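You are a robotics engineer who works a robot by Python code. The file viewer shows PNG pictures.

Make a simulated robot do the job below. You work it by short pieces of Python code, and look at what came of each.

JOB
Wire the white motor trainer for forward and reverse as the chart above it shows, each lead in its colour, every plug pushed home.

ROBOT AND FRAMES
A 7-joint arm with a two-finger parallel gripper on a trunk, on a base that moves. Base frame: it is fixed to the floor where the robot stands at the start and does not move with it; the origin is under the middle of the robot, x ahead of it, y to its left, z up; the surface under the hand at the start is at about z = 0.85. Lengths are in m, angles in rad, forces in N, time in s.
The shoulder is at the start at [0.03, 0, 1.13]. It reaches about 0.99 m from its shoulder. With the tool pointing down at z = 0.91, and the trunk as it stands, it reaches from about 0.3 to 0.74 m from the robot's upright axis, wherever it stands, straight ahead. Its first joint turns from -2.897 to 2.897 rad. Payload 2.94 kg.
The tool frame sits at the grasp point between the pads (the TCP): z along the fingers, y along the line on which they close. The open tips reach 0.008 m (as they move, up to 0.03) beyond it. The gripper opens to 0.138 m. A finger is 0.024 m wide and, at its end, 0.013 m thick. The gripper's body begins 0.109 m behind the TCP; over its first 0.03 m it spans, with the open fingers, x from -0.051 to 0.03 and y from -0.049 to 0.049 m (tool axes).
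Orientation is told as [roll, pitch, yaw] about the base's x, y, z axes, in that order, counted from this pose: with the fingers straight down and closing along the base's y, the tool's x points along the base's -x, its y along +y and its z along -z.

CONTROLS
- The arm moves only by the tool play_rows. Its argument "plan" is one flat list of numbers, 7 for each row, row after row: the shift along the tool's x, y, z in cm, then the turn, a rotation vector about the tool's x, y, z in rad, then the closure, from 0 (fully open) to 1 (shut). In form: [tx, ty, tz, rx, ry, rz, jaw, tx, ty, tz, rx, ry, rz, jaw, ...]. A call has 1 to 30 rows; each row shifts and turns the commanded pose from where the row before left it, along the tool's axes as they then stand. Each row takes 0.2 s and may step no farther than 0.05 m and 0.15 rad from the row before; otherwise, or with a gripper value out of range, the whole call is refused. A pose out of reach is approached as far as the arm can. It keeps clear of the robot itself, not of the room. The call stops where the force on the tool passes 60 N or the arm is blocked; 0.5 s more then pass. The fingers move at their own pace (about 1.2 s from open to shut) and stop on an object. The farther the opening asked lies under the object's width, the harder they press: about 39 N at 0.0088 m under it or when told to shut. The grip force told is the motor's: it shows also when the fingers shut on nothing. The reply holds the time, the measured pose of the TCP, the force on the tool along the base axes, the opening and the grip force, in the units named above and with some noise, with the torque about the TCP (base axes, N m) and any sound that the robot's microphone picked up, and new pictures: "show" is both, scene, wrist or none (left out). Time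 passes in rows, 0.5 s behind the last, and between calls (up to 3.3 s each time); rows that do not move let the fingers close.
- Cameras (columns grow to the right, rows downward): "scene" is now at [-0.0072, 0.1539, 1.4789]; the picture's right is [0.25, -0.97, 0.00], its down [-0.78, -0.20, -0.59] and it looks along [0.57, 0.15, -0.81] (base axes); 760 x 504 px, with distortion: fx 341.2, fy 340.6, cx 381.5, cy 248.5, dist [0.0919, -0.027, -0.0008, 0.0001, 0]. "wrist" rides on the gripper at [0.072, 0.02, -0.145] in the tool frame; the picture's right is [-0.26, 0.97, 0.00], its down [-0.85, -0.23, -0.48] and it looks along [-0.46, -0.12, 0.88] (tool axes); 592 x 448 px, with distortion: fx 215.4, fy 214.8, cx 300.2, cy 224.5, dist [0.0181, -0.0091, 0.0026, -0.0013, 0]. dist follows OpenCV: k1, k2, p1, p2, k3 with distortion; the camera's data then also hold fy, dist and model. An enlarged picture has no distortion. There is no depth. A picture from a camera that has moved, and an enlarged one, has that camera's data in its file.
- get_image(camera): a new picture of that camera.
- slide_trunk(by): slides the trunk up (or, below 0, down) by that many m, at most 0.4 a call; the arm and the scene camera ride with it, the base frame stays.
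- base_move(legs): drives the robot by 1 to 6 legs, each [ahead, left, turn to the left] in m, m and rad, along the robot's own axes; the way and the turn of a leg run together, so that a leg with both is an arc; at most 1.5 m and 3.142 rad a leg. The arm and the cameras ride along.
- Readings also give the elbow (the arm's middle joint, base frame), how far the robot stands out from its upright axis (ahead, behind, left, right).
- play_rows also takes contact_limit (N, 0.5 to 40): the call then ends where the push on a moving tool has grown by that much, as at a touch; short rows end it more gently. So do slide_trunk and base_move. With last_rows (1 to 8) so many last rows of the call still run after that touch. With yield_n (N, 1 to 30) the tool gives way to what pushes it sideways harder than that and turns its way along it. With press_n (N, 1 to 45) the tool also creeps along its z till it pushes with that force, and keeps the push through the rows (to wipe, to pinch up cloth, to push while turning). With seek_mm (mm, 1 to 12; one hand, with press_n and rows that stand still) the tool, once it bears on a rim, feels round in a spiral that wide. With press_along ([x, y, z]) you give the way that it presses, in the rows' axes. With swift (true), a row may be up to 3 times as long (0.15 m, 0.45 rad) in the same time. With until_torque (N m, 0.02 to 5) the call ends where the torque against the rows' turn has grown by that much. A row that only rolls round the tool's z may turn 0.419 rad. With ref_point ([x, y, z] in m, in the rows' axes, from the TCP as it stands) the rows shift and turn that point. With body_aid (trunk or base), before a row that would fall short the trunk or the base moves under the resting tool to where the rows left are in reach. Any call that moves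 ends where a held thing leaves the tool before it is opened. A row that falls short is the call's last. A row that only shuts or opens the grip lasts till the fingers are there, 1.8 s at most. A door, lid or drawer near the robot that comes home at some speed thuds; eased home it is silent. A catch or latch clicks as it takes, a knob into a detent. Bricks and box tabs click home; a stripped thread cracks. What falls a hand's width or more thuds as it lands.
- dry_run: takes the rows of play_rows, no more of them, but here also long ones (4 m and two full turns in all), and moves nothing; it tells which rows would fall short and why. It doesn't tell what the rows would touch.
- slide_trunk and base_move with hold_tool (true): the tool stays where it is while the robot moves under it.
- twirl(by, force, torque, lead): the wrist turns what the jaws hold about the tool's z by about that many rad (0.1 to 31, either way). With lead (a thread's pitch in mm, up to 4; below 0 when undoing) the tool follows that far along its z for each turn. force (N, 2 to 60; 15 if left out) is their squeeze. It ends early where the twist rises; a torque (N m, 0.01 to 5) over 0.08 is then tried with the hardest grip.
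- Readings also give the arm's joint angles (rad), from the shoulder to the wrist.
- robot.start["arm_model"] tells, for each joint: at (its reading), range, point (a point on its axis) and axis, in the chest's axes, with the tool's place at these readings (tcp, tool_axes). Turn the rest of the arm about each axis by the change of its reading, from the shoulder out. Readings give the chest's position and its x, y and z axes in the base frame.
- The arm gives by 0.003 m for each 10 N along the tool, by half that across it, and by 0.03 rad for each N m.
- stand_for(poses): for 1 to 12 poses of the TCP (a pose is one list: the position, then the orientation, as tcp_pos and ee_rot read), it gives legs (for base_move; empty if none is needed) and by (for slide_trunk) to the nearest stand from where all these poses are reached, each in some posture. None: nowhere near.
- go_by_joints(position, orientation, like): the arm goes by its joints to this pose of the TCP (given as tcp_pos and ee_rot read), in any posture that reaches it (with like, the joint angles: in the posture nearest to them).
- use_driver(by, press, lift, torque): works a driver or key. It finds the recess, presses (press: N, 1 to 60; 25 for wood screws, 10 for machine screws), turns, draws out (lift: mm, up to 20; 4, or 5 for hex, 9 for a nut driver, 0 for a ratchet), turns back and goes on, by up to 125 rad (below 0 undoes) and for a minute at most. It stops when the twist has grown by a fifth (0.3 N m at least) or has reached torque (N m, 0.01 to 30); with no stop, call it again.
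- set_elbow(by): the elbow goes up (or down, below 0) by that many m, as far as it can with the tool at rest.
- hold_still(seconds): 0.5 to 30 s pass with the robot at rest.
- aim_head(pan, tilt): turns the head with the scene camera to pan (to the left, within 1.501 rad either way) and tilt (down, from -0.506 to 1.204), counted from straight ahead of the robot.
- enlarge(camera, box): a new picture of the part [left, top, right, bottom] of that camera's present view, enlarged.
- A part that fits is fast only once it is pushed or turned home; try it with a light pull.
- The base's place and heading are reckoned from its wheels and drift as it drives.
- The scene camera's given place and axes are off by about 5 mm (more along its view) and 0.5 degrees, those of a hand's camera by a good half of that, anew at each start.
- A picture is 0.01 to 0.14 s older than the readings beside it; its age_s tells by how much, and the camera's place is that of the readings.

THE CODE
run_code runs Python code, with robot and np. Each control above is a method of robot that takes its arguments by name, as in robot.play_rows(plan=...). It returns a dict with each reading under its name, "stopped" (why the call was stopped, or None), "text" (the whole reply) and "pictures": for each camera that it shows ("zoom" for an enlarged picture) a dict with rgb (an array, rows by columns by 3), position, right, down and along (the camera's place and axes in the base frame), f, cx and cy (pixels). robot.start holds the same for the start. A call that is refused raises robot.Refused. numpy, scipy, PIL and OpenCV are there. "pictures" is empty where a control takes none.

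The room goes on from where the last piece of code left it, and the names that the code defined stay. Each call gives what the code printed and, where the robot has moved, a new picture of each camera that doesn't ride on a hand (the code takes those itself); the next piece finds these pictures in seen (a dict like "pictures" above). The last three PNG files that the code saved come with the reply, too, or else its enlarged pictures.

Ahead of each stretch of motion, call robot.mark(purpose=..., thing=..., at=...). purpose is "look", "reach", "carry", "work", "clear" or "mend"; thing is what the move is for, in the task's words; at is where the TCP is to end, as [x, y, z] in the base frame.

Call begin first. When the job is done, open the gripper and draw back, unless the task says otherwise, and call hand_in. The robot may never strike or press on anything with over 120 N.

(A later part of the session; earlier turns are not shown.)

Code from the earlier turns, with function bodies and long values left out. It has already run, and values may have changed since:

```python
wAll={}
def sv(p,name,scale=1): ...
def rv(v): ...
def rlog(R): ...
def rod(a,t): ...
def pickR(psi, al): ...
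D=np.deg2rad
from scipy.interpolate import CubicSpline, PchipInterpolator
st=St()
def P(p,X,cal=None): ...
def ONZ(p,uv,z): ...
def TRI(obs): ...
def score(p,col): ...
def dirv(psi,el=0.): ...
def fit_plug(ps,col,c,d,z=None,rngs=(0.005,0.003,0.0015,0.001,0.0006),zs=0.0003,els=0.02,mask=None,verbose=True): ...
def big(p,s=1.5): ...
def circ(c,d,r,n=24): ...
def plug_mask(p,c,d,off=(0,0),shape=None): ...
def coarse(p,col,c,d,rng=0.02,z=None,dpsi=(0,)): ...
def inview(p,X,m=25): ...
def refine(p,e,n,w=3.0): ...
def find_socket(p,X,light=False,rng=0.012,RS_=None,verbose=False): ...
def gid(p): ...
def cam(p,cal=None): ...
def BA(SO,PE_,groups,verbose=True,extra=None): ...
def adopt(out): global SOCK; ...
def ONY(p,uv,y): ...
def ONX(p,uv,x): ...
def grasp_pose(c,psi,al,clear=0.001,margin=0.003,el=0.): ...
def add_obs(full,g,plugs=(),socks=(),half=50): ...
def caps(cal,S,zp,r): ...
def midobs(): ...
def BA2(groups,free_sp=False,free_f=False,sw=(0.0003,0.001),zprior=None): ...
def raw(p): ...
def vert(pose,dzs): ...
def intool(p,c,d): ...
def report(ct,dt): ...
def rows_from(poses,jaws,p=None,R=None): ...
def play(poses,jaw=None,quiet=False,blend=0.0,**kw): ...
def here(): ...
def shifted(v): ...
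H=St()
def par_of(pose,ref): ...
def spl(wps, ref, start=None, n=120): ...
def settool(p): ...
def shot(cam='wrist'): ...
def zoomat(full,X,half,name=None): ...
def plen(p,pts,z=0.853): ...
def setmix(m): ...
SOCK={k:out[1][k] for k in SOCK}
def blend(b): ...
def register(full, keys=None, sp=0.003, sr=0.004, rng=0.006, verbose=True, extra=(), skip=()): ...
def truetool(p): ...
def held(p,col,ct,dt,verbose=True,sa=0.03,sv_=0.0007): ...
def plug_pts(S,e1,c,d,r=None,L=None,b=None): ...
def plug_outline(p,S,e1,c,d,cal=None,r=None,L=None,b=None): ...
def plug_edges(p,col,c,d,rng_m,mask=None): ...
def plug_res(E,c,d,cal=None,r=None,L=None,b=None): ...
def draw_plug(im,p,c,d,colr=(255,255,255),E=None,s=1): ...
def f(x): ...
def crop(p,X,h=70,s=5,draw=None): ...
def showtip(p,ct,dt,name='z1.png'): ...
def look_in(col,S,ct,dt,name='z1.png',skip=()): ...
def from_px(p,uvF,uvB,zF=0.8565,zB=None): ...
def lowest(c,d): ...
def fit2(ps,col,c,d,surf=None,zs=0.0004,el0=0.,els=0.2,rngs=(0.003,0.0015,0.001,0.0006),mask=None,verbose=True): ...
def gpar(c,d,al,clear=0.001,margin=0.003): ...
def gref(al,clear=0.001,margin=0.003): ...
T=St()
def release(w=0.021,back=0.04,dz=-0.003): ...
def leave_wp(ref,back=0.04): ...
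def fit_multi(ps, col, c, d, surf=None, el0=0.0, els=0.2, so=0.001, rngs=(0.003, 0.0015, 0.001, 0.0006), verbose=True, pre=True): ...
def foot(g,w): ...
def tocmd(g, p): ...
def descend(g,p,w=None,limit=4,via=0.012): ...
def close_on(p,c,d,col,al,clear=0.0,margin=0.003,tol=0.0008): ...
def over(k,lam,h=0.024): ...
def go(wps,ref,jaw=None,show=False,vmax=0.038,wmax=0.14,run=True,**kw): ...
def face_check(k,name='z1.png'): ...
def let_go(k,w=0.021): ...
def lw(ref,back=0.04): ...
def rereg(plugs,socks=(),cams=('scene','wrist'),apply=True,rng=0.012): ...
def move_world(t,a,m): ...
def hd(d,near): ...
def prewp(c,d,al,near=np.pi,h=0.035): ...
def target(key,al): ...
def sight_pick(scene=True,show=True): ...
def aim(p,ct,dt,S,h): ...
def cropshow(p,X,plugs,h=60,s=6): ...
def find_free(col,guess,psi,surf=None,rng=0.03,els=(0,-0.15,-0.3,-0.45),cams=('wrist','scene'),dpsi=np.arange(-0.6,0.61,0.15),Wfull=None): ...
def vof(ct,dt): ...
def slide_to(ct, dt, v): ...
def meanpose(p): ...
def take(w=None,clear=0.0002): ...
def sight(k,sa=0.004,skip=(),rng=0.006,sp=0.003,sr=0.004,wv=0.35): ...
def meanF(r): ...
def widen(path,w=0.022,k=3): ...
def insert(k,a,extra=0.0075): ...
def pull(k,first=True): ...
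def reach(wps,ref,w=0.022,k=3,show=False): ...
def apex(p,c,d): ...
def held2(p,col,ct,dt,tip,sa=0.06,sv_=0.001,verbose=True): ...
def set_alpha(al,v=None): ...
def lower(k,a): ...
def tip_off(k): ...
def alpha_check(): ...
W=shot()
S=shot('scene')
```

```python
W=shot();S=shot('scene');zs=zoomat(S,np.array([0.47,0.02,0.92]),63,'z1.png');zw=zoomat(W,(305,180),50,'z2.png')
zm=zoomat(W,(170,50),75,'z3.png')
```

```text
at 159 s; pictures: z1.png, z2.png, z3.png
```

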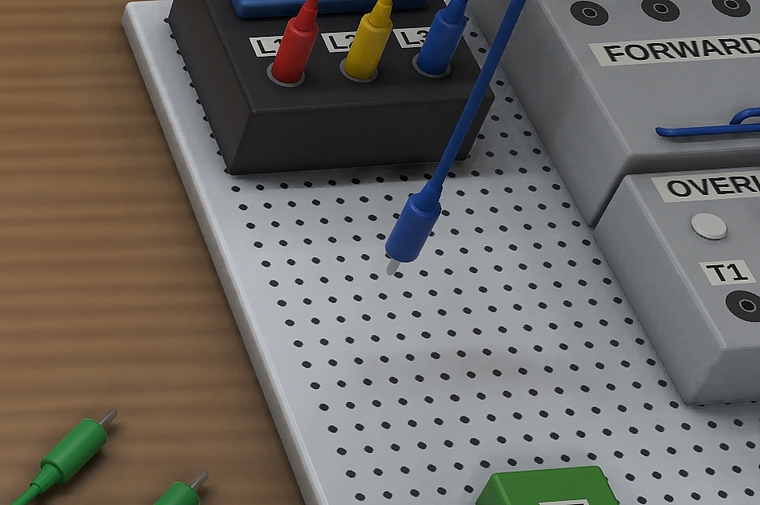

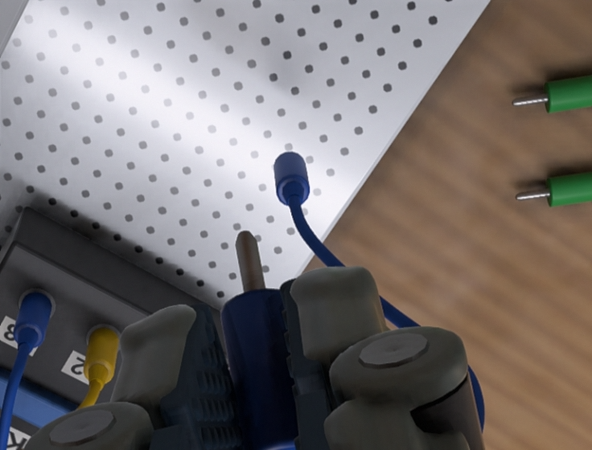

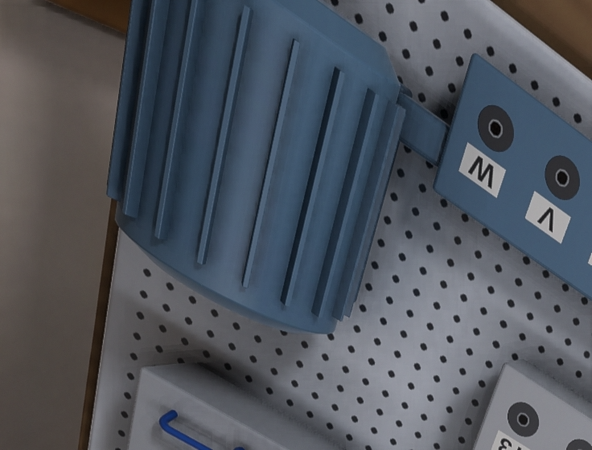

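```python
print('rear',TRI([(zs,(424,205)),(zw,(292,191))]),'mid',TRI([(zs,(413,227)),(zw,(291,178))]),'held',st.p+st.R@H.ct)
# motor: fin ends seen from the start pose and from here
print('fin',TRI([(wAll[0],(188,253)),(zm,(246,8))]),TRI([(wAll[0],(222,243)),(zm,(296,40))]),TRI([(wAll[0],(256,235)),(zm,(340,68))]),TRI([(wAll[0],(188,253)),(zm,(296,40))]),TRI([(wAll[0],(222,243)),(zm,(340,68))]))
print('board holes z',TRI([(zs,(228,172)),(zw,(222,290))]))
for uv in [(126,3),(305,500),(600,228),(688,404),(228,172),(462,158)]: print(uv,ONZ(zs,uv,0.8627))
```

```text
rear (array([0.472 , 0.0114, 0.9362]), array([0.0005, 0.0005])) mid (array([0.4719, 0.0115, 0.9241]), array([0.0003, 0.0003])) held [ 0.4207 -0.0477  1.185 ]
fin (array([ 0.3884, -0.3052,  0.9242]), array([0.0074, 0.0074])) (array([ 0.3872, -0.292 ,  0.9172]), array([0.0063, 0.0063])) (array([ 0.3863, -0.2808,  0.9077]), array([0.0053, 0.0053])) (array([ 0.3885, -0.2851,  0.943 ]), array([0.001, 0.001])) (array([ 0.3873, -0.2734,  0.936 ]), array([0.0004, 0.0004]))
board holes z (array([0.5546, 0.0402, 0.856 ]), array([0.0066, 0.0066]))
(126, 3) [0.6576 0.0688 0.8627]
(305, 500) [0.3952 0.0521 0.8627]
(600, 228) [ 0.5246 -0.0969  0.8627]
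(688, 404) [ 0.4373 -0.1008  0.8627]
(228, 172) [0.5557 0.0455 0.8627]
(462, 158) [ 0.5632 -0.0527  0.8627]
at 159 s; pictures: none, as the robot has not moved
```

```python
blend(0.4);E_=np.pi/2+H.al
r=go([[0.424,-0.028,1.148,D(232),D(97)],[0.44,-0.115,1.05,D(226),D(112)],[0.51,-0.165,0.99,D(210),D(126)],[0.588,-0.166,0.96,D(198),E_],over('F5b',198)],H.ct,show=True,vmax=0.03)
```

```text
rows 15
[ 0.72  0.21  0.2   1.44  0.06  1.48 -1.44] e0.0000 elb [0.1  0.12 1.48] wr [ 0.403 -0.059  1.482]
[ 0.81  0.28  0.2   1.58  0.17  1.28 -1.55] e0.0000 elb [0.11 0.09 1.47] wr [ 0.389 -0.107  1.405]
[ 0.99  0.44  0.21  1.54  0.33  1.19 -1.72] e0.0000 elb [0.12 0.03 1.44] wr [ 0.359 -0.202  1.334]
[ 1.12  0.64  0.31  1.49  0.5   1.01 -1.71] e0.0000 elb [ 0.13 -0.03  1.4 ] wr [ 0.351 -0.256  1.256]
[ 1.1   0.74  0.42  1.5   0.55  0.71 -1.52] e0.0000 elb [ 0.14 -0.05  1.38] wr [ 0.395 -0.227  1.206]
[ 1.1   0.84  0.5   1.46  0.44  0.63 -1.45] e0.0000 elb [ 0.16 -0.07  1.35] wr [ 0.419 -0.222  1.174]
dry: every row is in reach
t 162.2 stop: None | p [0.5846, -0.1672, 0.9644] rpy [0.001, -0.703, 0.318] F [-0.7, -0.3, -0.8] M [-0.03, 0.03, 0.0] w 0.0121 gf 38.8 q [0.948, 0.794, 0.255, 1.456, 0.716, 0.703, -1.627]
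   > joints allow a turn about the tool's z of: [4.887, -2.443]
   err [-1.   0.6 -1.4] [ 0.0024 -0.0048  0.0045]
at 162 s; pictures: scene
```

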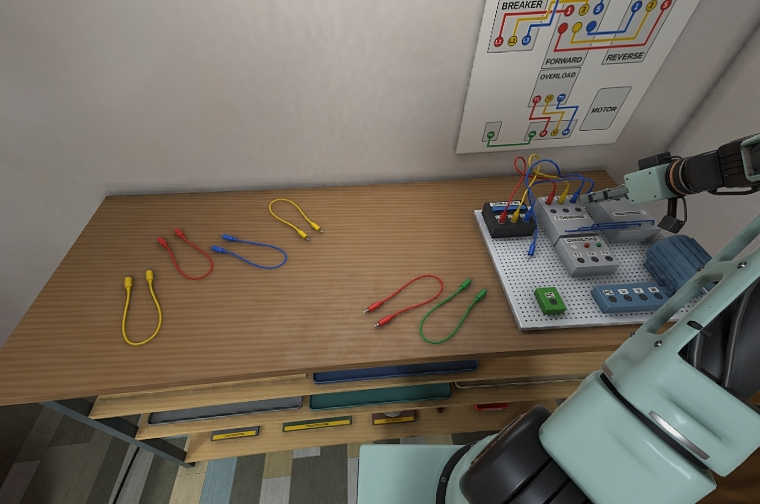

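```python
a=sight('F5b');S=shot('scene');zs=zoomat(S,np.array([0.52,-0.05,0.92]),90,'z2.png')
```

```text
reg [-1.23 -0.19 -0.98 -1.34 -0.43  0.77] sd [0.46 0.75 0.24 3.5  1.91 0.67]
    {'F1b': [0.1, 0.1], 'F3b': [-0.1, -0.0], 'F5b': [-0.2, -0.2], 'R1': [0.4, 0.2], 'R3': [0.2, 0.1], 'R5': [-0.3, -0.2]}
held n 24 moved [-0.02 -0.17  0.18] tool c [ 4.4733 -0.4673 39.6703] alpha 39.9 dy 0.006 | axis over C1 5.8 face past C2 3.3
v grasp 5.9 now 5.8; sideways slip 0.17
tip-socket [ 0.18 -0.31  9.58] tilt [-0.001  0.004  0.   ]
at 167 s; pictures: z1.png, w.png, z2.png
```

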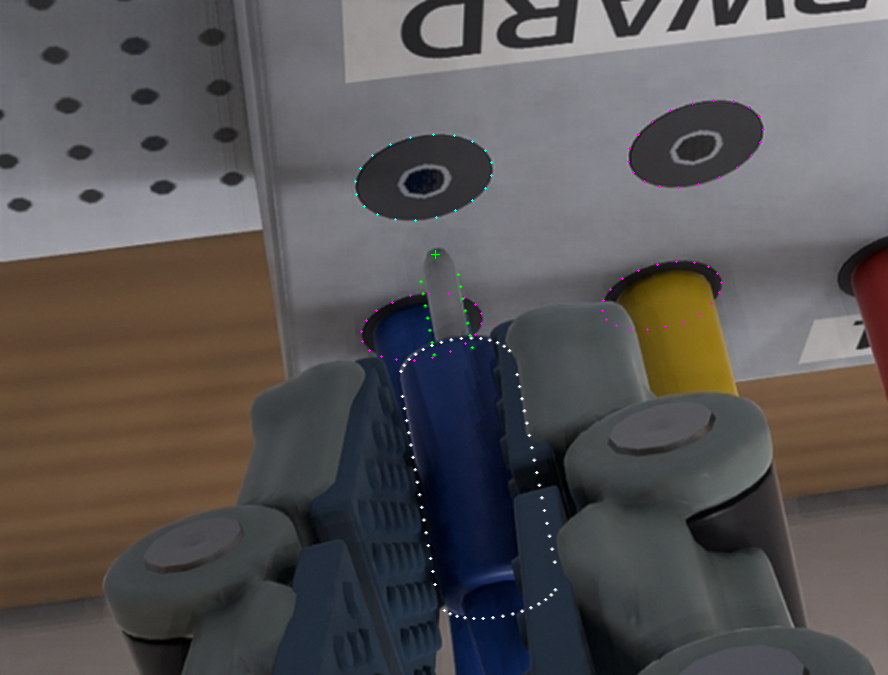

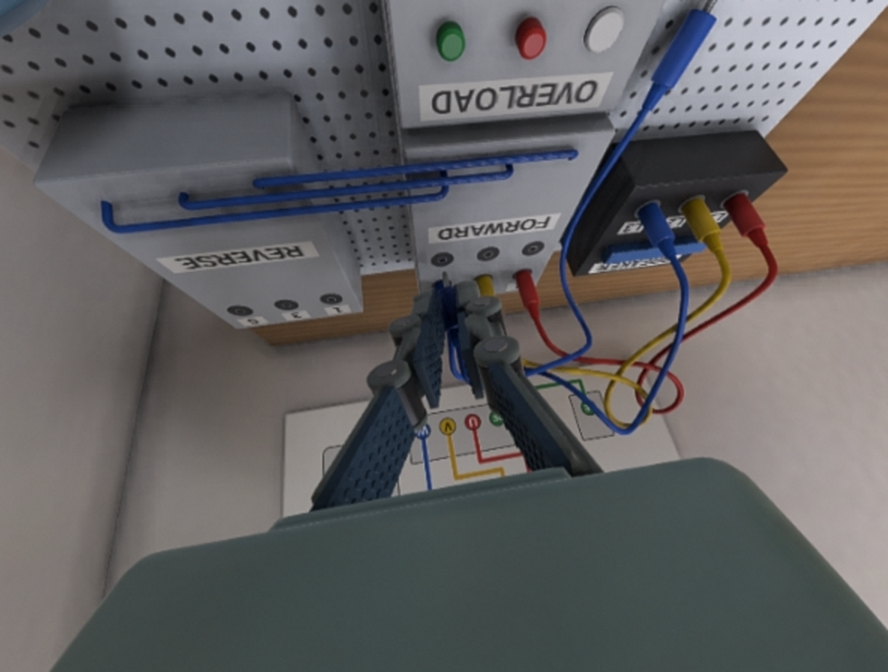

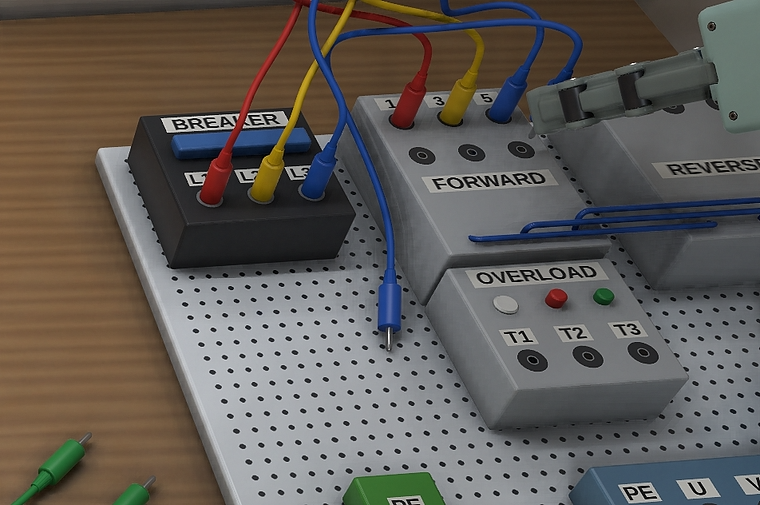

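```python
ZB=0.8627
S=shot('scene');zs=zoomat(S,np.array([0.51,-0.055,0.88]),63,'z2.png');W=shot();zw=zoomat(W,(455,40),60,'z3.png');zw['g']=H.W['g']
g0=ONZ(zs,P(zs,ONZ(S,(532,250),0.875))[0],0.875);print(g0)
c,d=find_free('b',g0,D(170),surf=ZB,els=(-0.3,-0.5,-0.7,-0.9),cams=('scene','wrist'),Wfull=H.W)
```

```text
[ 0.5054 -0.034   0.875 ]
scene coarse 0.76 [ 0.498  -0.0632  0.8743] [-0.6167 -0.0778 -0.7833]
wrist coarse 0.34
plug [ 0.4982 -0.0637  0.8731] psi -178.5 el -44.2 low 0.8627 [(48, 0.39)] off [[0.0, -0.0, -0.5]]
plug [ 0.4982 -0.0637  0.8731] psi -178.5 el -44.1 low 0.8627 [(48, 0.41)] off [[-0.0, 0.0, -0.5]]
at 167 s; pictures: z2.png, z3.png, z1.png
```

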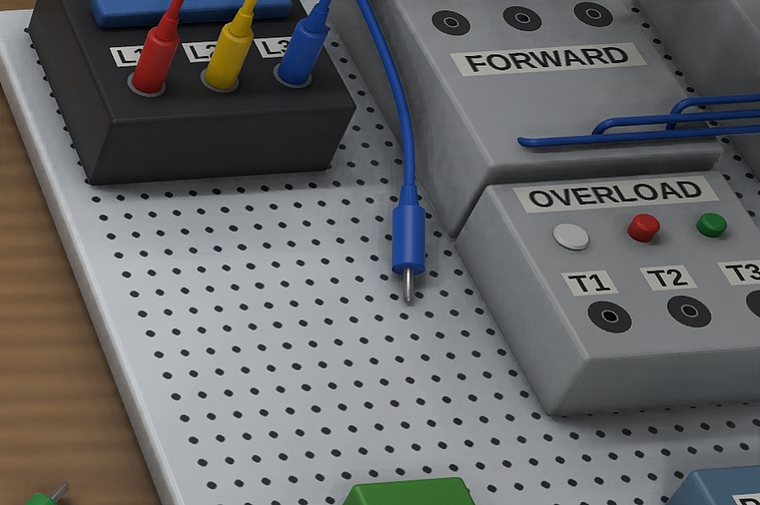

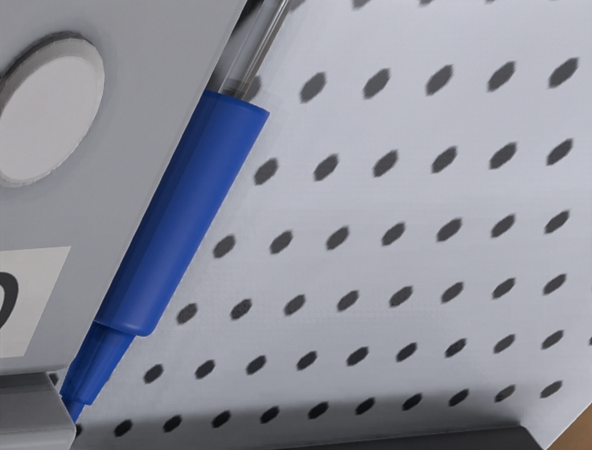

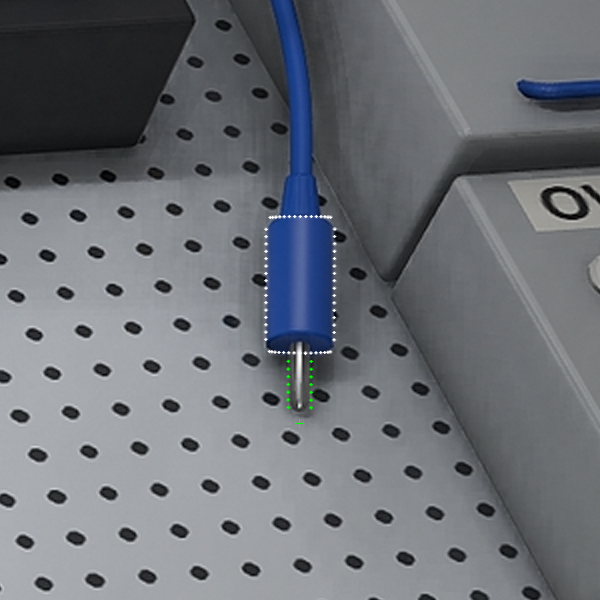

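```python
F_,e1=TRI([(zs,(408,268)),(zw,(234,99))]);B_,e2=TRI([(zs,(409,207)),(zw,(122,327))]);print(F_,B_,e1,e2,np.linalg.norm(F_-B_))
d=(F_-B_)/np.linalg.norm(F_-B_);c,d=fit_multi([zs,zw],'b',F_,d,ZB,els=1,pre=False)
c,d=fit_multi([zs,zw],'b',c,d,ZB,els=1,pre=False)
sv(np.hstack([cropshow(p,c-d*0.01,[(c,d)],150,2) for p in (zs,zw)]),'z1.png')
```

```text
[ 0.5025 -0.0657  0.8704] [ 0.5264 -0.0704  0.8796] [0.0001 0.0001] [0. 0.] 0.02598247094653677
plug [ 0.5028 -0.0665  0.8684] psi 168.6 el -18.6 low 0.8629 [(48, 0.17), (24, 0.06)] off [[0.2, 0.1, 0.3], [-0.2, -0.1, 1.7]]
plug [ 0.5028 -0.0665  0.8684] psi 168.6 el -18.6 low 0.8629 [(48, 0.17), (24, 0.06)] off [[0.2, 0.1, 0.3], [-0.2, -0.1, 1.7]]
at 167 s; pictures: z1.png
```

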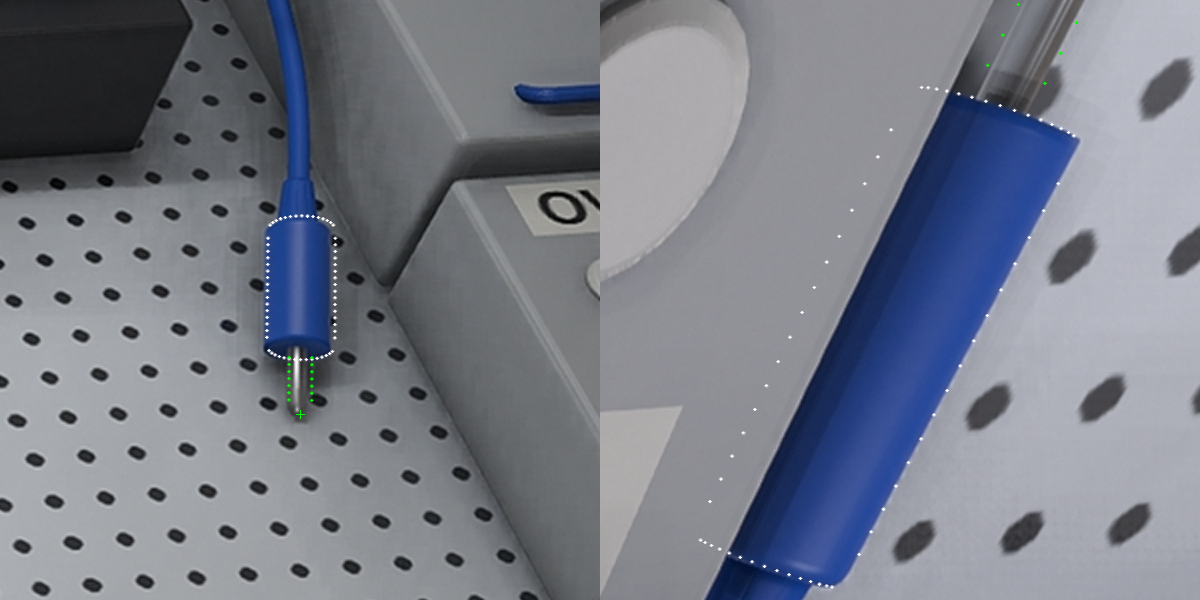

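```python
def tiltv(B,tau): return [-np.sin(D(B))*D(tau),np.cos(D(B))*D(tau)]
st.tilt=np.zeros(2)
def spl(wps,ref,start=None,n=120):
    # wps: [x,y,z,heading,tool elevation(,tilt x,tilt y)] of the point ref (tool frame)
    start=start or here();W=[np.r_[w,0,0][:7].astype(float) for w in wps]
    Rt=rv(np.r_[st.tilt,0]);w0=np.r_[par_of((start[0],Rt.T@start[1]),ref),st.tilt];w0[:3]=start[0]+start[1]@ref
    w0[3]=W[0][3]+(w0[3]-W[0][3]+np.pi)%(2*np.pi)-np.pi
    W=np.array([w0]+W);dl=np.sqrt((np.diff(W[:,:3],axis=0)**2).sum(1)/0.04**2+(np.diff(W[:,3:],axis=0)**2).sum(1)/0.13**2)
    mk=lambda w:rv(np.r_[w[5:7],0])@pickR(w[3],w[4])
    s=np.r_[0,np.cumsum(dl**0.8+1e-6)];f=PchipInterpolator(s,W);res=rlog(mk(w0).T@start[1]);out=[]
    for t in np.linspace(0,s[-1],n):
        w=f(t);R=mk(w)@rv(res*max(0,1-t/s[1]));out.append((w[:3]-R@ref,R))
    st.tilt_end=W[-1,5:7];return out
_go=go
def go(wps,ref,**kw):
    r=_go(wps,ref,**kw)
    if isinstance(r,dict) and not r['stopped']: st.tilt=st.tilt_end.copy()
    return r
robot.mark(purpose='mend',thing='free plug of the blue lead, to lay it where it can be gripped',at=[0.52,0.05,1.2])
blend(0.3)
r=go([[0.585,-0.155,0.99,D(200),E_,*tiltv(125,8)],[0.545,-0.09,1.13,D(205),E_,*tiltv(125,35)],[0.535,-0.02,1.19,D(205),E_,*tiltv(125,45)],[0.535,0.05,1.185,D(205),E_,*tiltv(120,45)]],H.ct,show=True,vmax=0.033)
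```

```text
rows 13
[ 1.04  0.75  0.38  1.51  0.62  0.65 -1.6 ] e0.0000 elb [ 0.16 -0.04  1.37] wr [ 0.408 -0.215  1.188]
[ 1.32  0.51  0.68  1.8   0.67  0.47 -1.83] e0.0000 elb [ 0.08 -0.    1.43] wr [ 0.348 -0.159  1.257]
[ 1.87  0.34  1.3   2.08  0.9   0.25 -2.18] e0.0000 elb [0.01 0.05 1.46] wr [ 0.295 -0.074  1.304]
[ 2.43  0.37  2.06  2.26  0.71  0.01 -1.98] e0.0000 elb [-0.05  0.09  1.47] wr [0.265 0.02  1.336]
[ 2.84  0.23  2.55  2.33  0.8  -0.01 -1.8 ] e0.0498 elb [-0.03  0.15  1.49] wr [0.273 0.08  1.326]
[ 2.84  0.23  2.55  2.33  0.67 -0.   -1.67] e0.0497 elb [-0.03  0.15  1.49] wr [0.274 0.08  1.326]
dry: every row is in reach
t 172.2 stop: None | p [0.5035, 0.0614, 1.2059] rpy [-0.957, -0.529, 1.015] F [0.2, 0.0, -1.5] M [0.04, 0.02, -0.01] w 0.0121 gf 38.7 q [1.916, 0.721, 2.098, 2.327, -1.723, 0.705, 0.433]
   > joints allow a turn about the tool's z of: [2.618, -3.491]
   err [-0.1  0.7 -1. ] [ 0.0005 -0.006  -0.0013]
at 172 s; pictures: scene
```

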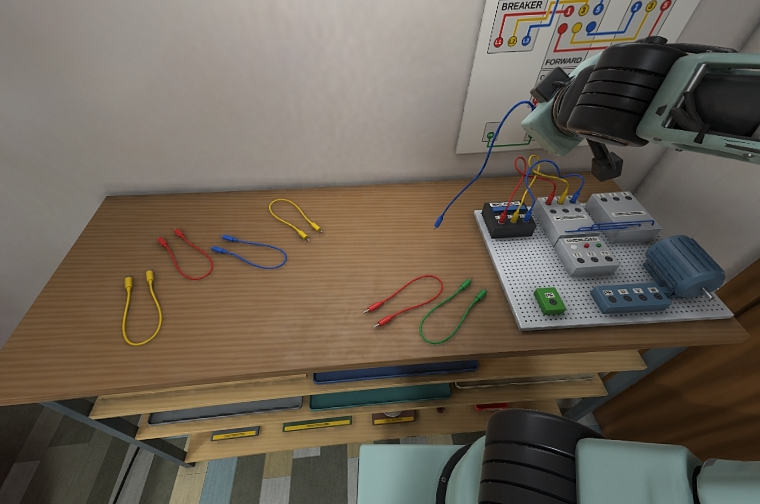

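```python
W=shot();sv(W,'w.png',1.5);S=shot('scene');zs=zoomat(S,np.array([0.5,0.1,1.0]),130,'z1.png');print(st.r['elbow'])
```

```text
[-0.0368, -0.0392, 1.4104]
at 175 s; pictures: w.png, z1.png
```

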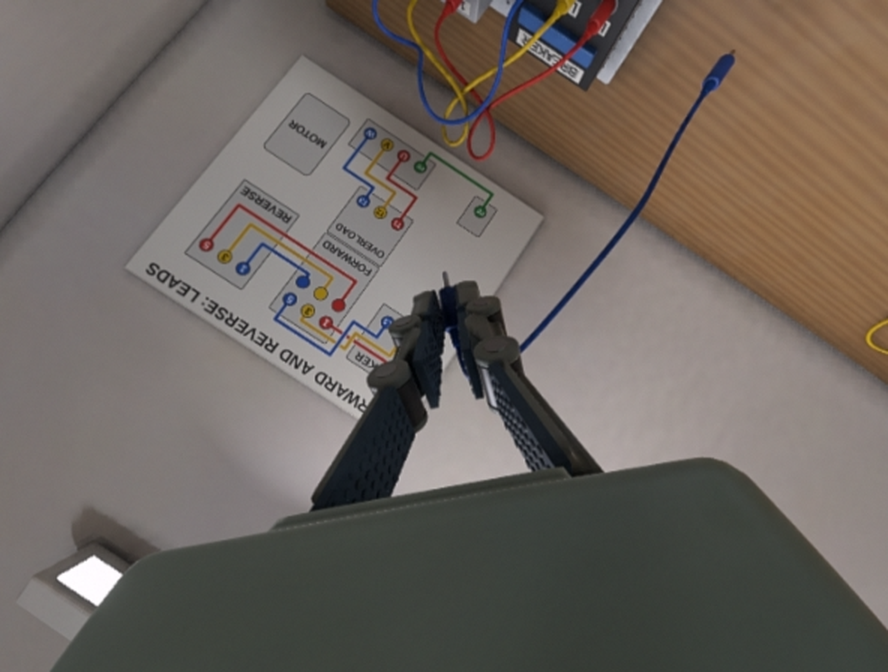

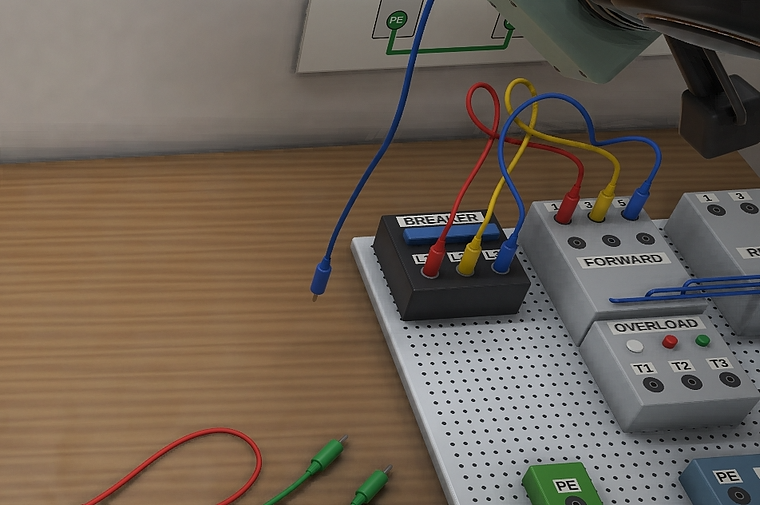

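```python
X,e=TRI([(zs,(322,277)),(W,(720/1.5,70/1.5))]);h_=st.p+st.R@H.ct;print(X,e,h_,X-h_,np.degrees(np.arctan2(*(X-h_)[[1,0]])))
print(TRI([(zs,(315,300)),(W,(733/1.5,51/1.5))]))
```

```text
[0.544  0.1267 0.9261] [0.0006 0.0006] [0.5365 0.0511 1.1861] [ 0.0075  0.0755 -0.2601] 84.3620919679423
(array([0.5455, 0.128 , 0.9001]), array([0.002, 0.002]))
at 175 s; pictures: none, as the robot has not moved
```

```python
blend(0.3)
robot.mark(purpose='carry',thing='blue lead to FORWARD 5, second socket',at=list(SOCK['F5b']+[-0.02,0,0.05]))
r=go([[0.50,0.055,1.135,D(205),E_,*tiltv(120,45)],[0.52,-0.025,1.05,D(208),E_,*tiltv(118,40)],[0.565,-0.115,0.975,D(219),E_,*tiltv(115,20)],[0.597,-0.155,0.947,D(225),E_,*tiltv(115,5)],over('F5b',226,0.022)],H.ct,show=True,vmax=0.025,wmax=0.1)
```

```text
rows 18
[ 1.93  0.74  2.11  2.37 -1.74  0.72  0.45] e0.0000 elb [-0.04 -0.04  1.41] wr [0.265 0.113 1.334]
[ 1.9   0.84  2.    2.52 -1.99  0.77  0.62] e0.0000 elb [-0.04 -0.07  1.38] wr [0.242 0.106 1.275]
[ 1.87  0.94  1.77  2.44 -2.06  0.68  0.46] e0.0000 elb [-0.04 -0.1   1.35] wr [0.263 0.044 1.243]
[ 1.8   0.85  1.5   2.23 -1.76  0.39  0.11] e0.0000 elb [-0.02 -0.09  1.37] wr [ 0.301 -0.034  1.227]
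[ 1.65  1.05  1.39  1.84 -0.96  0.58 -0.81] e0.0000 elb [ 0.02 -0.13  1.3 ] wr [ 0.363 -0.14   1.221]
[ 1.4   1.25  1.31  1.26 -0.63  1.03 -1.23] e0.0000 elb [ 0.1  -0.15  1.23] wr [ 0.436 -0.257  1.201]
[ 1.23  1.32  1.19  0.91 -0.45  1.23 -1.37] e0.0000 elb [ 0.16 -0.14  1.21] wr [ 0.47  -0.303  1.172]
dry: every row is in reach
t 180.0 stop: None | p [0.5904, -0.18, 0.9627] rpy [-0.001, -0.694, 0.804] F [-0.1, -0.4, -0.4] M [-0.04, 0.0, 0.02] w 0.0121 gf 38.7 q [1.26, 1.456, 1.478, 0.906, -0.77, 1.312, -1.255]
   > joints allow a turn about the tool's z of: [4.712, -1.745]
   err [-0.7 -3.1 -1.1] [-0.0032  0.002   0.0005]
at 180 s; pictures: scene
```

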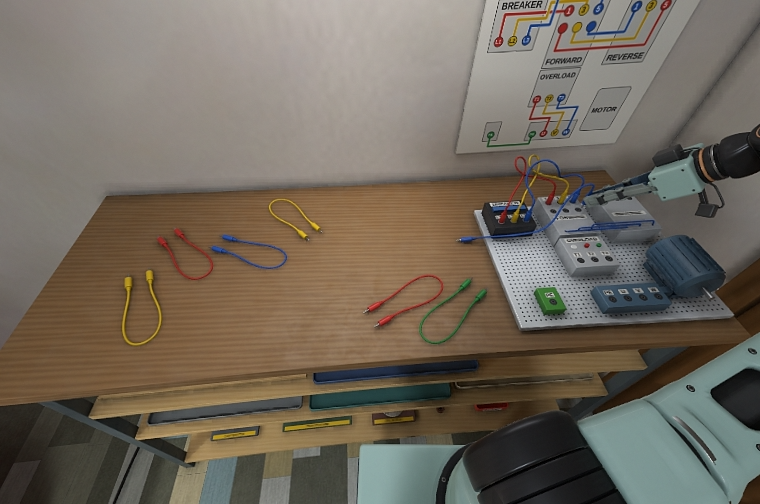

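```python
a=sight('F5b');S=shot('scene');zs=zoomat(S,np.array([0.54,0.0,0.92]),90,'z2.png')
```

```text
reg [ 0.4  -2.05 -2.45 -3.19  0.07 -2.07] sd [0.25 0.17 0.08 0.92 0.92 0.5 ]
    {'F1b': [0.3, 0.1], 'F3b': [-0.0, 0.0], 'F5b': [-0.1, -0.0], 'T1': [-0.1, -0.0], 'R1': [0.2, 0.0], 'R3': [-0.0, -0.1], 'R5': [-0.1, 0.0]}
held n 24 moved [ 0.82  0.06 -0.09] tool c [ 5.3126 -0.2383 39.399 ] alpha 40.0 dy 0.005 | axis over C1 6.6 face past C2 3.7
v grasp 5.9 now 6.6; sideways slip 0.87
tip-socket [-1.71 -2.82  7.15] tilt [0.001 0.002 0.   ]
at 180 s; pictures: z1.png, w.png, z2.png
```

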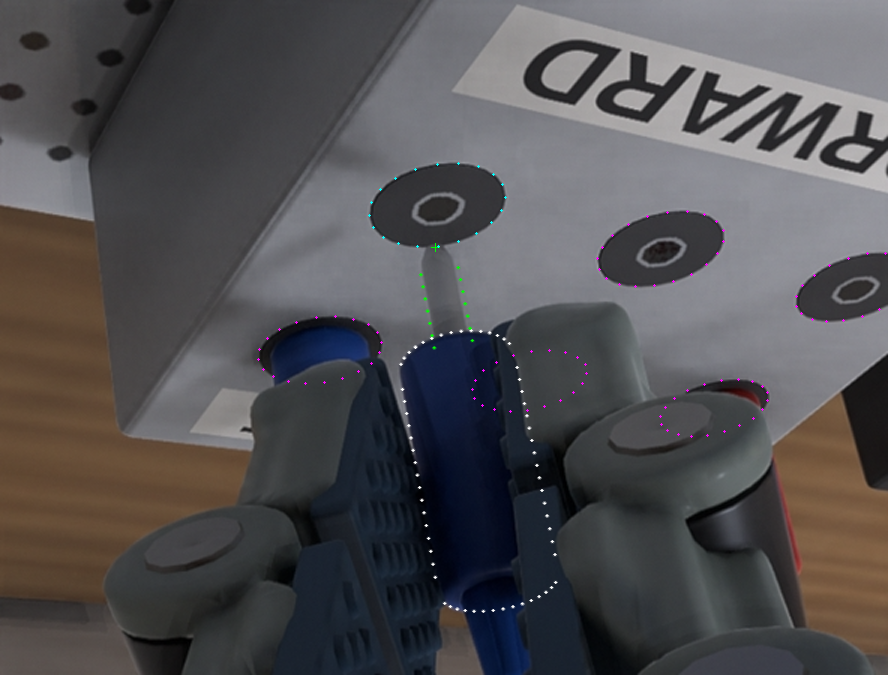

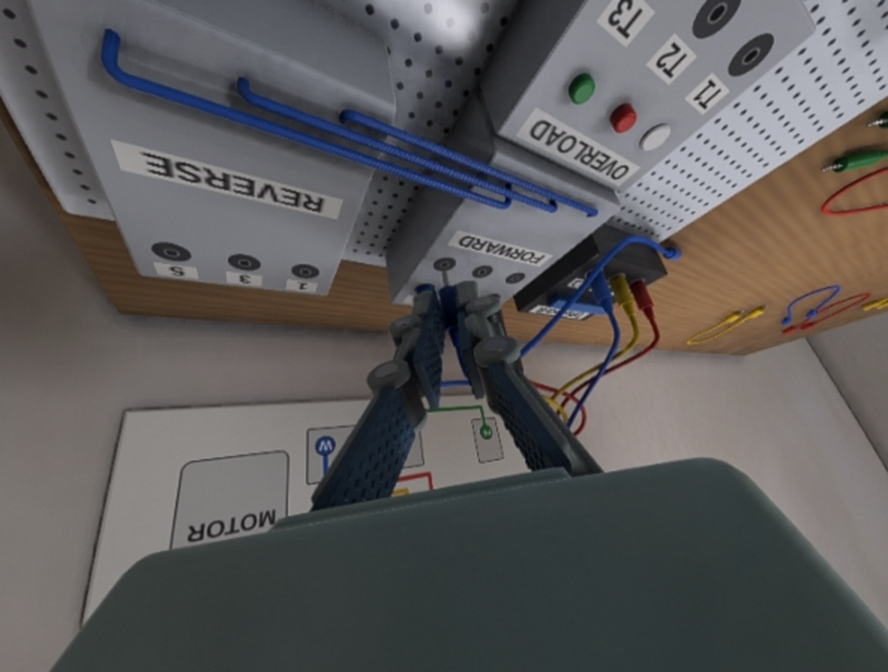

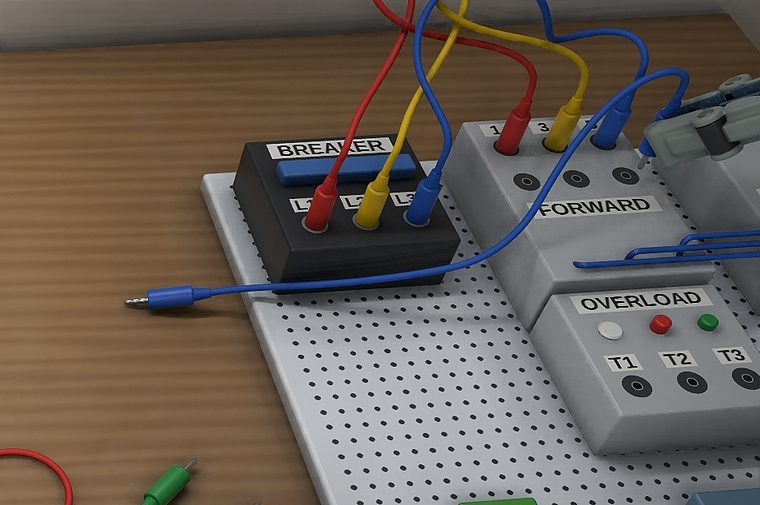

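```python
H.ct=slide_to(H.c2,H.d2,0.006);lower('F5b',a);a=sight('F5b')
```

```text
t 180.9 stop: None | p [0.5908, -0.176, 0.96] rpy [0.004, -0.7, 0.799] F [-1.0, -0.4, 0.3] M [0.01, -0.03, 0.0] w 0.0121 gf 39.0 q [1.257, 1.463, 1.477, 0.906, -0.766, 1.307, -1.251]
   > joints allow a turn about the tool's z of: [4.712, -1.745]
   err [-2.1 -1.9  0.3] [ 0.0024 -0.0011 -0.0013]
reg [-0.73 -1.26 -1.69 -1.8  -1.66 -2.55] sd [0.23 0.16 0.07 0.88 0.85 0.48]
    {'F1b': [0.2, -0.0], 'F3b': [-0.0, 0.0], 'F5b': [-0.2, -0.0], 'T1': [-0.0, 0.0], 'R1': [0.3, 0.1], 'R3': [-0.1, 0.0], 'R5': [-0.1, -0.1]}
held n 24 moved [ 0.21  0.08 -0.6 ] tool c [ 5.2902 -0.224  39.4413] alpha 40.0 dy 0.007 | axis over C1 6.5 face past C2 3.7
v grasp 6.0 now 6.5; sideways slip 0.02
tip-socket [0.36 0.69 3.98] tilt [-0.007  0.002  0.   ]
at 181 s; pictures: scene, z1.png, w.png
```

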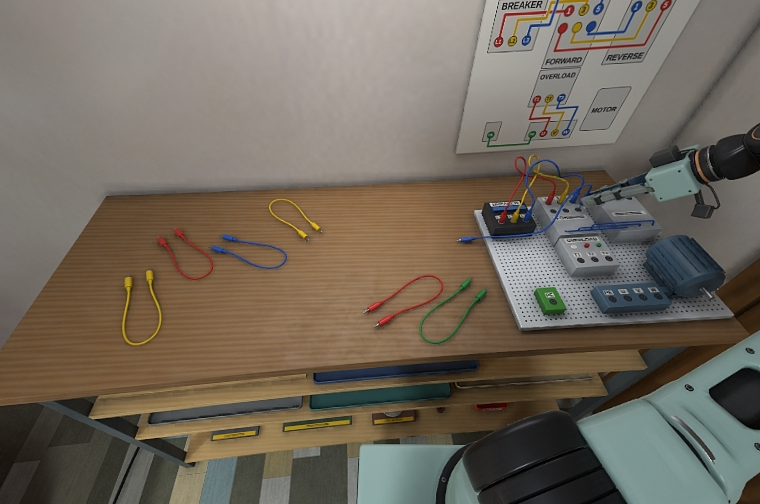

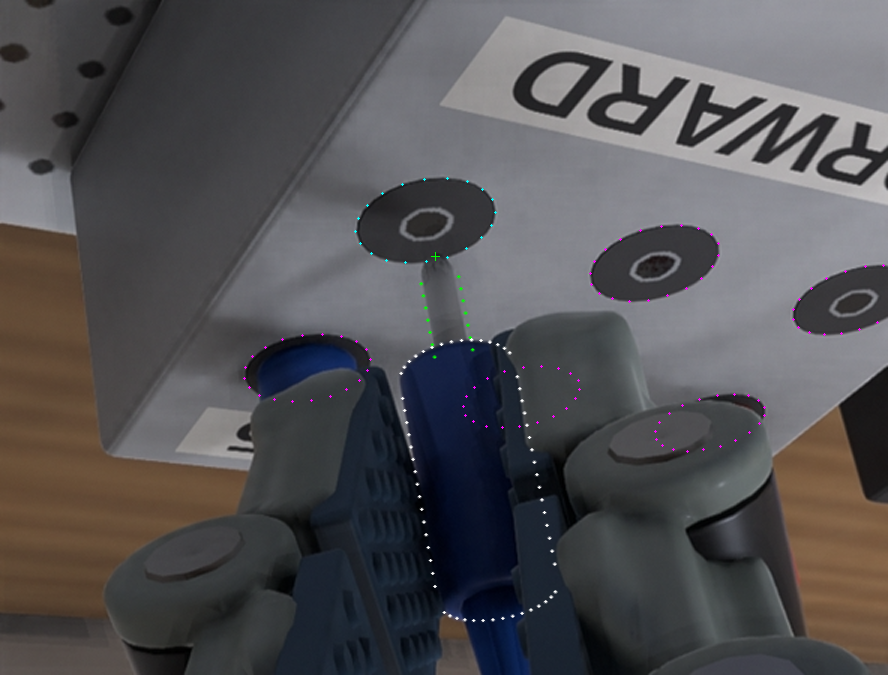

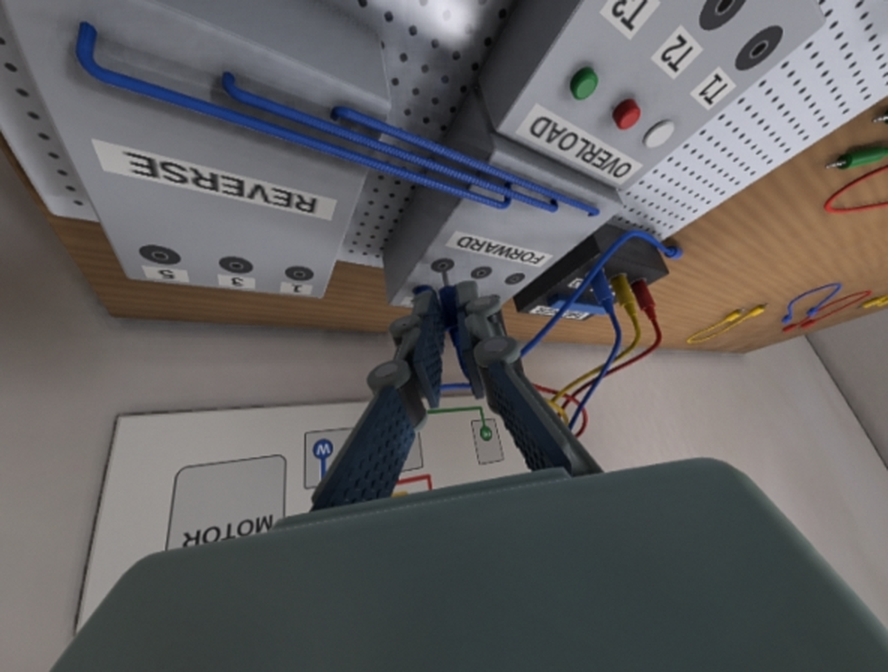

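```python
ok=insert('F5b',a);print(ok)
if ok: print(pull('F5b'))
```

```text
t 182.3 stop: None | p [0.5908, -0.1749, 0.951] rpy [-0.012, -0.7, 0.807] F [2.5, -0.3, 2.4] M [-0.05, -0.16, -0.02] w 0.0121 gf 39.0 q [1.269, 1.47, 1.468, 0.935, -0.773, 1.278, -1.253]
   > joints allow a turn about the tool's z of: [4.712, -1.745]
   err [-1.8 -0.4  1.2] [ 0.0004 -0.0118 -0.0035]
t 183.9 stop: None | p [0.5911, -0.1752, 0.9414] rpy [-0.013, -0.705, 0.808] F [1.0, -3.8, 11.4] M [0.03, -0.18, -0.07] w 0.0121 gf 38.6 q [1.269, 1.484, 1.457, 0.937, -0.771, 1.262, -1.265]
   > joints allow a turn about the tool's z of: [4.712, -1.745]
   > heard: snap
   err [-2.2 -1.4  7.1] [ 0.0035 -0.0158 -0.0032]
held n 24 moved [ 0.54  0.22 -1.21] tool c [ 5.6863 -0.0459 38.6236] alpha 40.4 dy 0.002 | axis over C1 7.2 face past C2 3.2
face-socket [-0.35  0.11  0.01]
True
t 184.8 stop: None | p [0.5916, -0.175, 0.9417] rpy [-0.005, -0.693, 0.804] F [1.2, -0.9, -2.9] M [-0.06, -0.06, -0.04] w 0.0121 gf 38.7 q [1.264, 1.475, 1.463, 0.932, -0.778, 1.276, -1.255]
   > mean force: [1.58, -1.23, -2.78]
   > joints allow a turn about the tool's z of: [4.712, -1.745]
   err [-1.7 -1.2 -0.6] [-0.0009 -0.0031 -0.002 ]
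held n 24 moved [ 0.38  0.23 -0.98] tool c [ 5.5334 -0.0326 38.8573] alpha 40.2 dy 0.005 | axis over C1 7.0 face past C2 3.4
face-socket [-0.12  0.32 -0.04]
(np.True_, array([ 1.58, -1.23, -2.78]))
at 185 s; pictures: scene, z1.png
```

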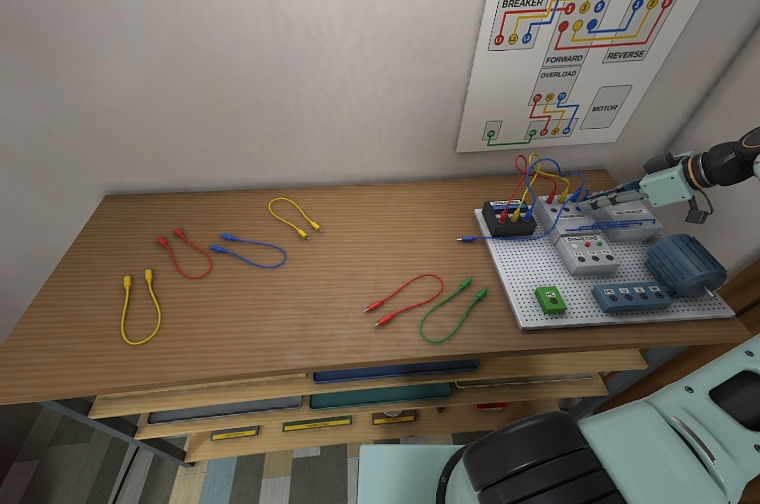

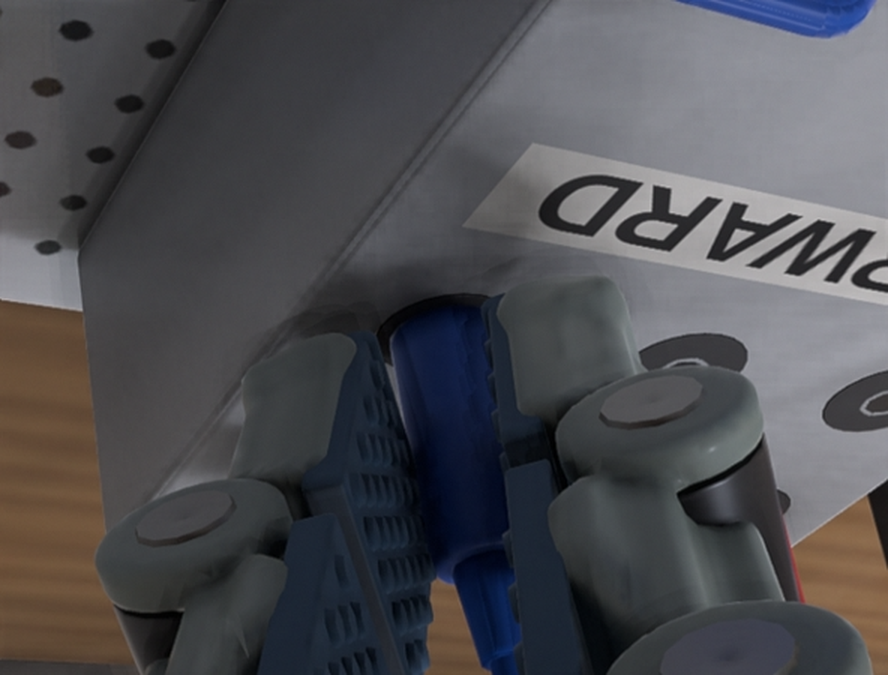

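```python
S=shot('scene');g0=ONZ(S,(464,240),0.858);print(g0)
zs=zoomat(S,np.array([0.55,0.06,0.88]),63,'z2.png')
c,d=find_free('b',g0,D(85),cams=('scene',))
```

```text
[0.551  0.1129 0.858 ]
scene coarse 0.81 [0.5564 0.1158 0.8567] [-0.0627  0.998   0.    ]
plug [0.5554 0.1176 0.8565] psi 85.4 el -10.6 low 0.8507 [(48, 0.11)] off [[-0.0, 0.0, 0.2]]
plug [0.5554 0.1176 0.8565] psi 85.4 el -10.6 low 0.8507 [(48, 0.11)] off [[-0.0, 0.0, 0.2]]
at 185 s; pictures: z2.png, z1.png
```

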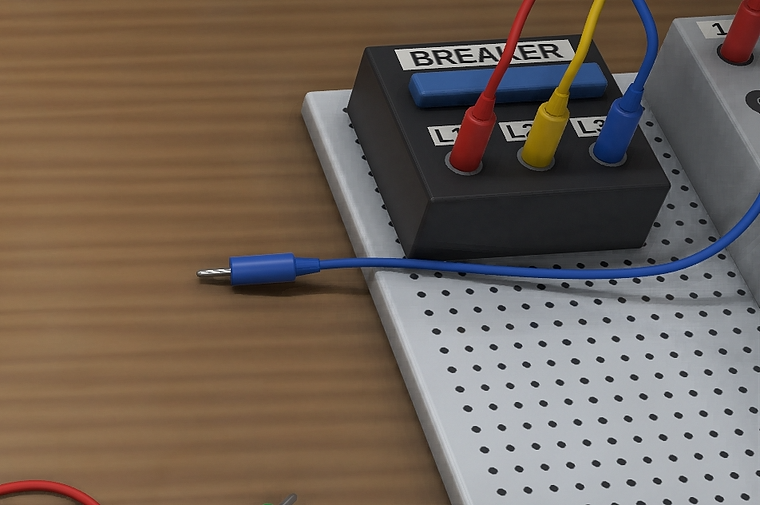

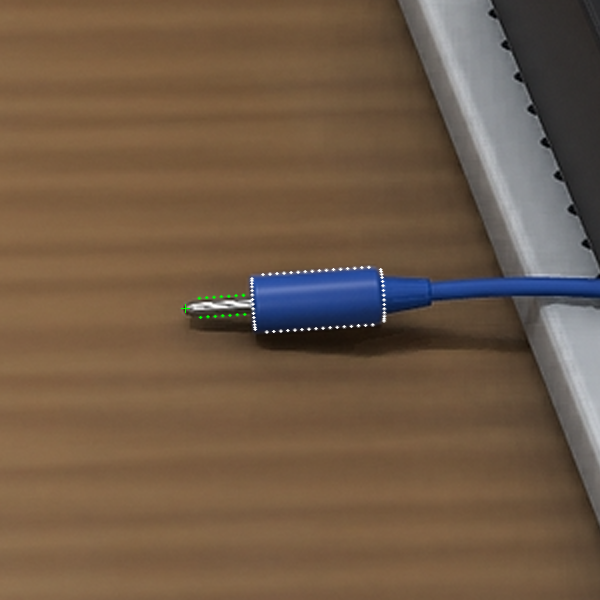

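```python
T.roll=0.
def gpar(c,d,al,clear=0.001,margin=0.003):
    psi=np.arctan2(d[1],d[0]);el=np.arcsin(d[2]);p,R=grasp_pose(c,psi,al,clear,margin,el);Q=rod(d,-T.roll)
    return c+Q@(p-c),Q@R
def prewp(c,d,al,near=np.pi,h=0.035):
    psi=hd(d,near);return [c[0],c[1],c[2]+h,psi,al-np.arcsin(d[2]),*tiltv(np.degrees(psi)+90,np.degrees(T.roll))]
_reach=reach
def reach(wps,ref,**kw):
    r=_reach(wps,ref,**kw)
    if isinstance(r,dict) and not r['stopped']: st.tilt=st.tilt_end.copy()
    return r
let_go('F5b',0.019)
T.al=D(48);T.roll=D(8);ref=gref(T.al,0.0008)
robot.mark(purpose='reach',thing='second plug of the blue lead for REVERSE 1',at=list(gpar(T.c,T.d,T.al)[0]))
r=reach([lw(ref,0.05),[0.53,-0.15,1.03,D(205),D(112)],[0.485,-0.01,1.04,D(150),D(88)],[0.535,0.11,0.99,D(97),D(63),*tiltv(180,7)],prewp(T.c,T.d,T.al,D(90),0.04)],ref,w=0.02,show=True)
```

```text
rows 24
[ 1.25  1.4   1.32  0.89 -0.61  1.27 -1.33] e0.0000 elb [ 0.15 -0.15  1.18] wr [ 0.463 -0.31   1.164]
[ 1.39  1.06  1.23  1.2  -0.51  1.18 -1.06] e0.0000 elb [ 0.1  -0.13  1.29] wr [ 0.426 -0.259  1.277]
[ 1.31  0.72  1.03  1.43 -0.45  1.08 -0.61] e0.0000 elb [ 0.1  -0.05  1.39] wr [ 0.436 -0.158  1.332]
[ 1.09  0.53  0.81  1.53 -0.37  1.11 -0.15] e0.0000 elb [0.13 0.02 1.43] wr [ 0.459 -0.073  1.347]
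[ 0.83  0.5   0.61  1.48 -0.29  1.26  0.28] e0.0000 elb [0.16 0.05 1.43] wr [ 0.494 -0.022  1.351]
[ 0.66  0.56  0.46  1.38 -0.13  1.38  0.62] e0.0000 elb [0.19 0.06 1.42] wr [ 0.529 -0.012  1.339]
[0.61 0.6  0.36 1.4  0.13 1.32 0.87] e0.0000 elb [0.21 0.06 1.41] wr [ 0.532 -0.023  1.303]
[0.63 0.67 0.3  1.55 0.39 1.07 0.93] e0.0000 elb [0.22 0.04 1.39] wr [ 0.511 -0.044  1.214]
[0.62 0.75 0.26 1.59 0.48 0.94 0.88] e0.0000 elb [0.24 0.03 1.37] wr [ 0.506 -0.047  1.156]
dry: every row is in reach
t 190.7 stop: None | p [0.5474, 0.0926, 0.9268] rpy [0.163, 0.546, -1.565] F [0.8, -0.2, 0.8] M [0.02, -0.02, -0.01] w 0.0189 gf 0.0 q [1.059, 1.0, 0.974, 1.599, -0.262, 0.892, 1.412]
   > joints allow a turn about the tool's z of: [2.269, -4.887]
   err [-1.8  0.9  0.6] [0.0044 0.0001 0.0011]
at 191 s; pictures: scene
```

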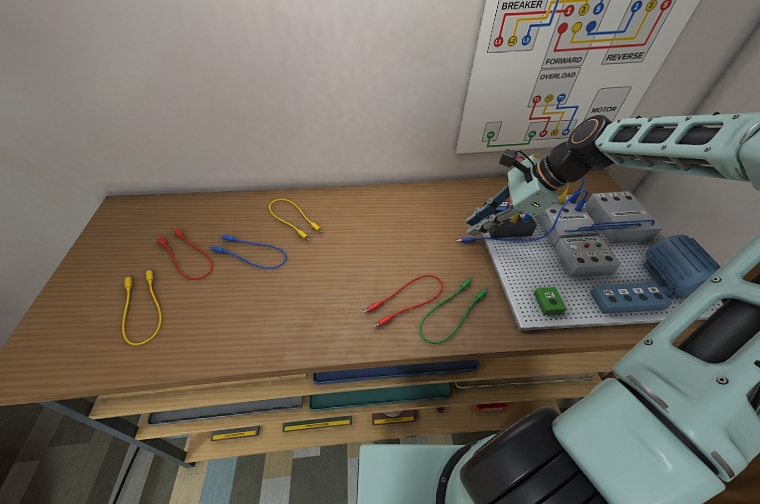

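```python
T.views=[];sight_pick();S=shot('scene');zs=zoomat(S,np.array([0.55,0.06,0.94]),90,'z2.png')
```

```text
coarse [1.  0.8 0. ] 0.89
plug [0.5558 0.1182 0.8566] psi 86.1 el -10.2 low 0.8508 [(48, 0.09), (48, 0.13)] off [[-0.2, -0.5, 0.0], [0.2, 0.5, 1.0]]
at 191 s; pictures: z1.png, w.png, z2.png
```

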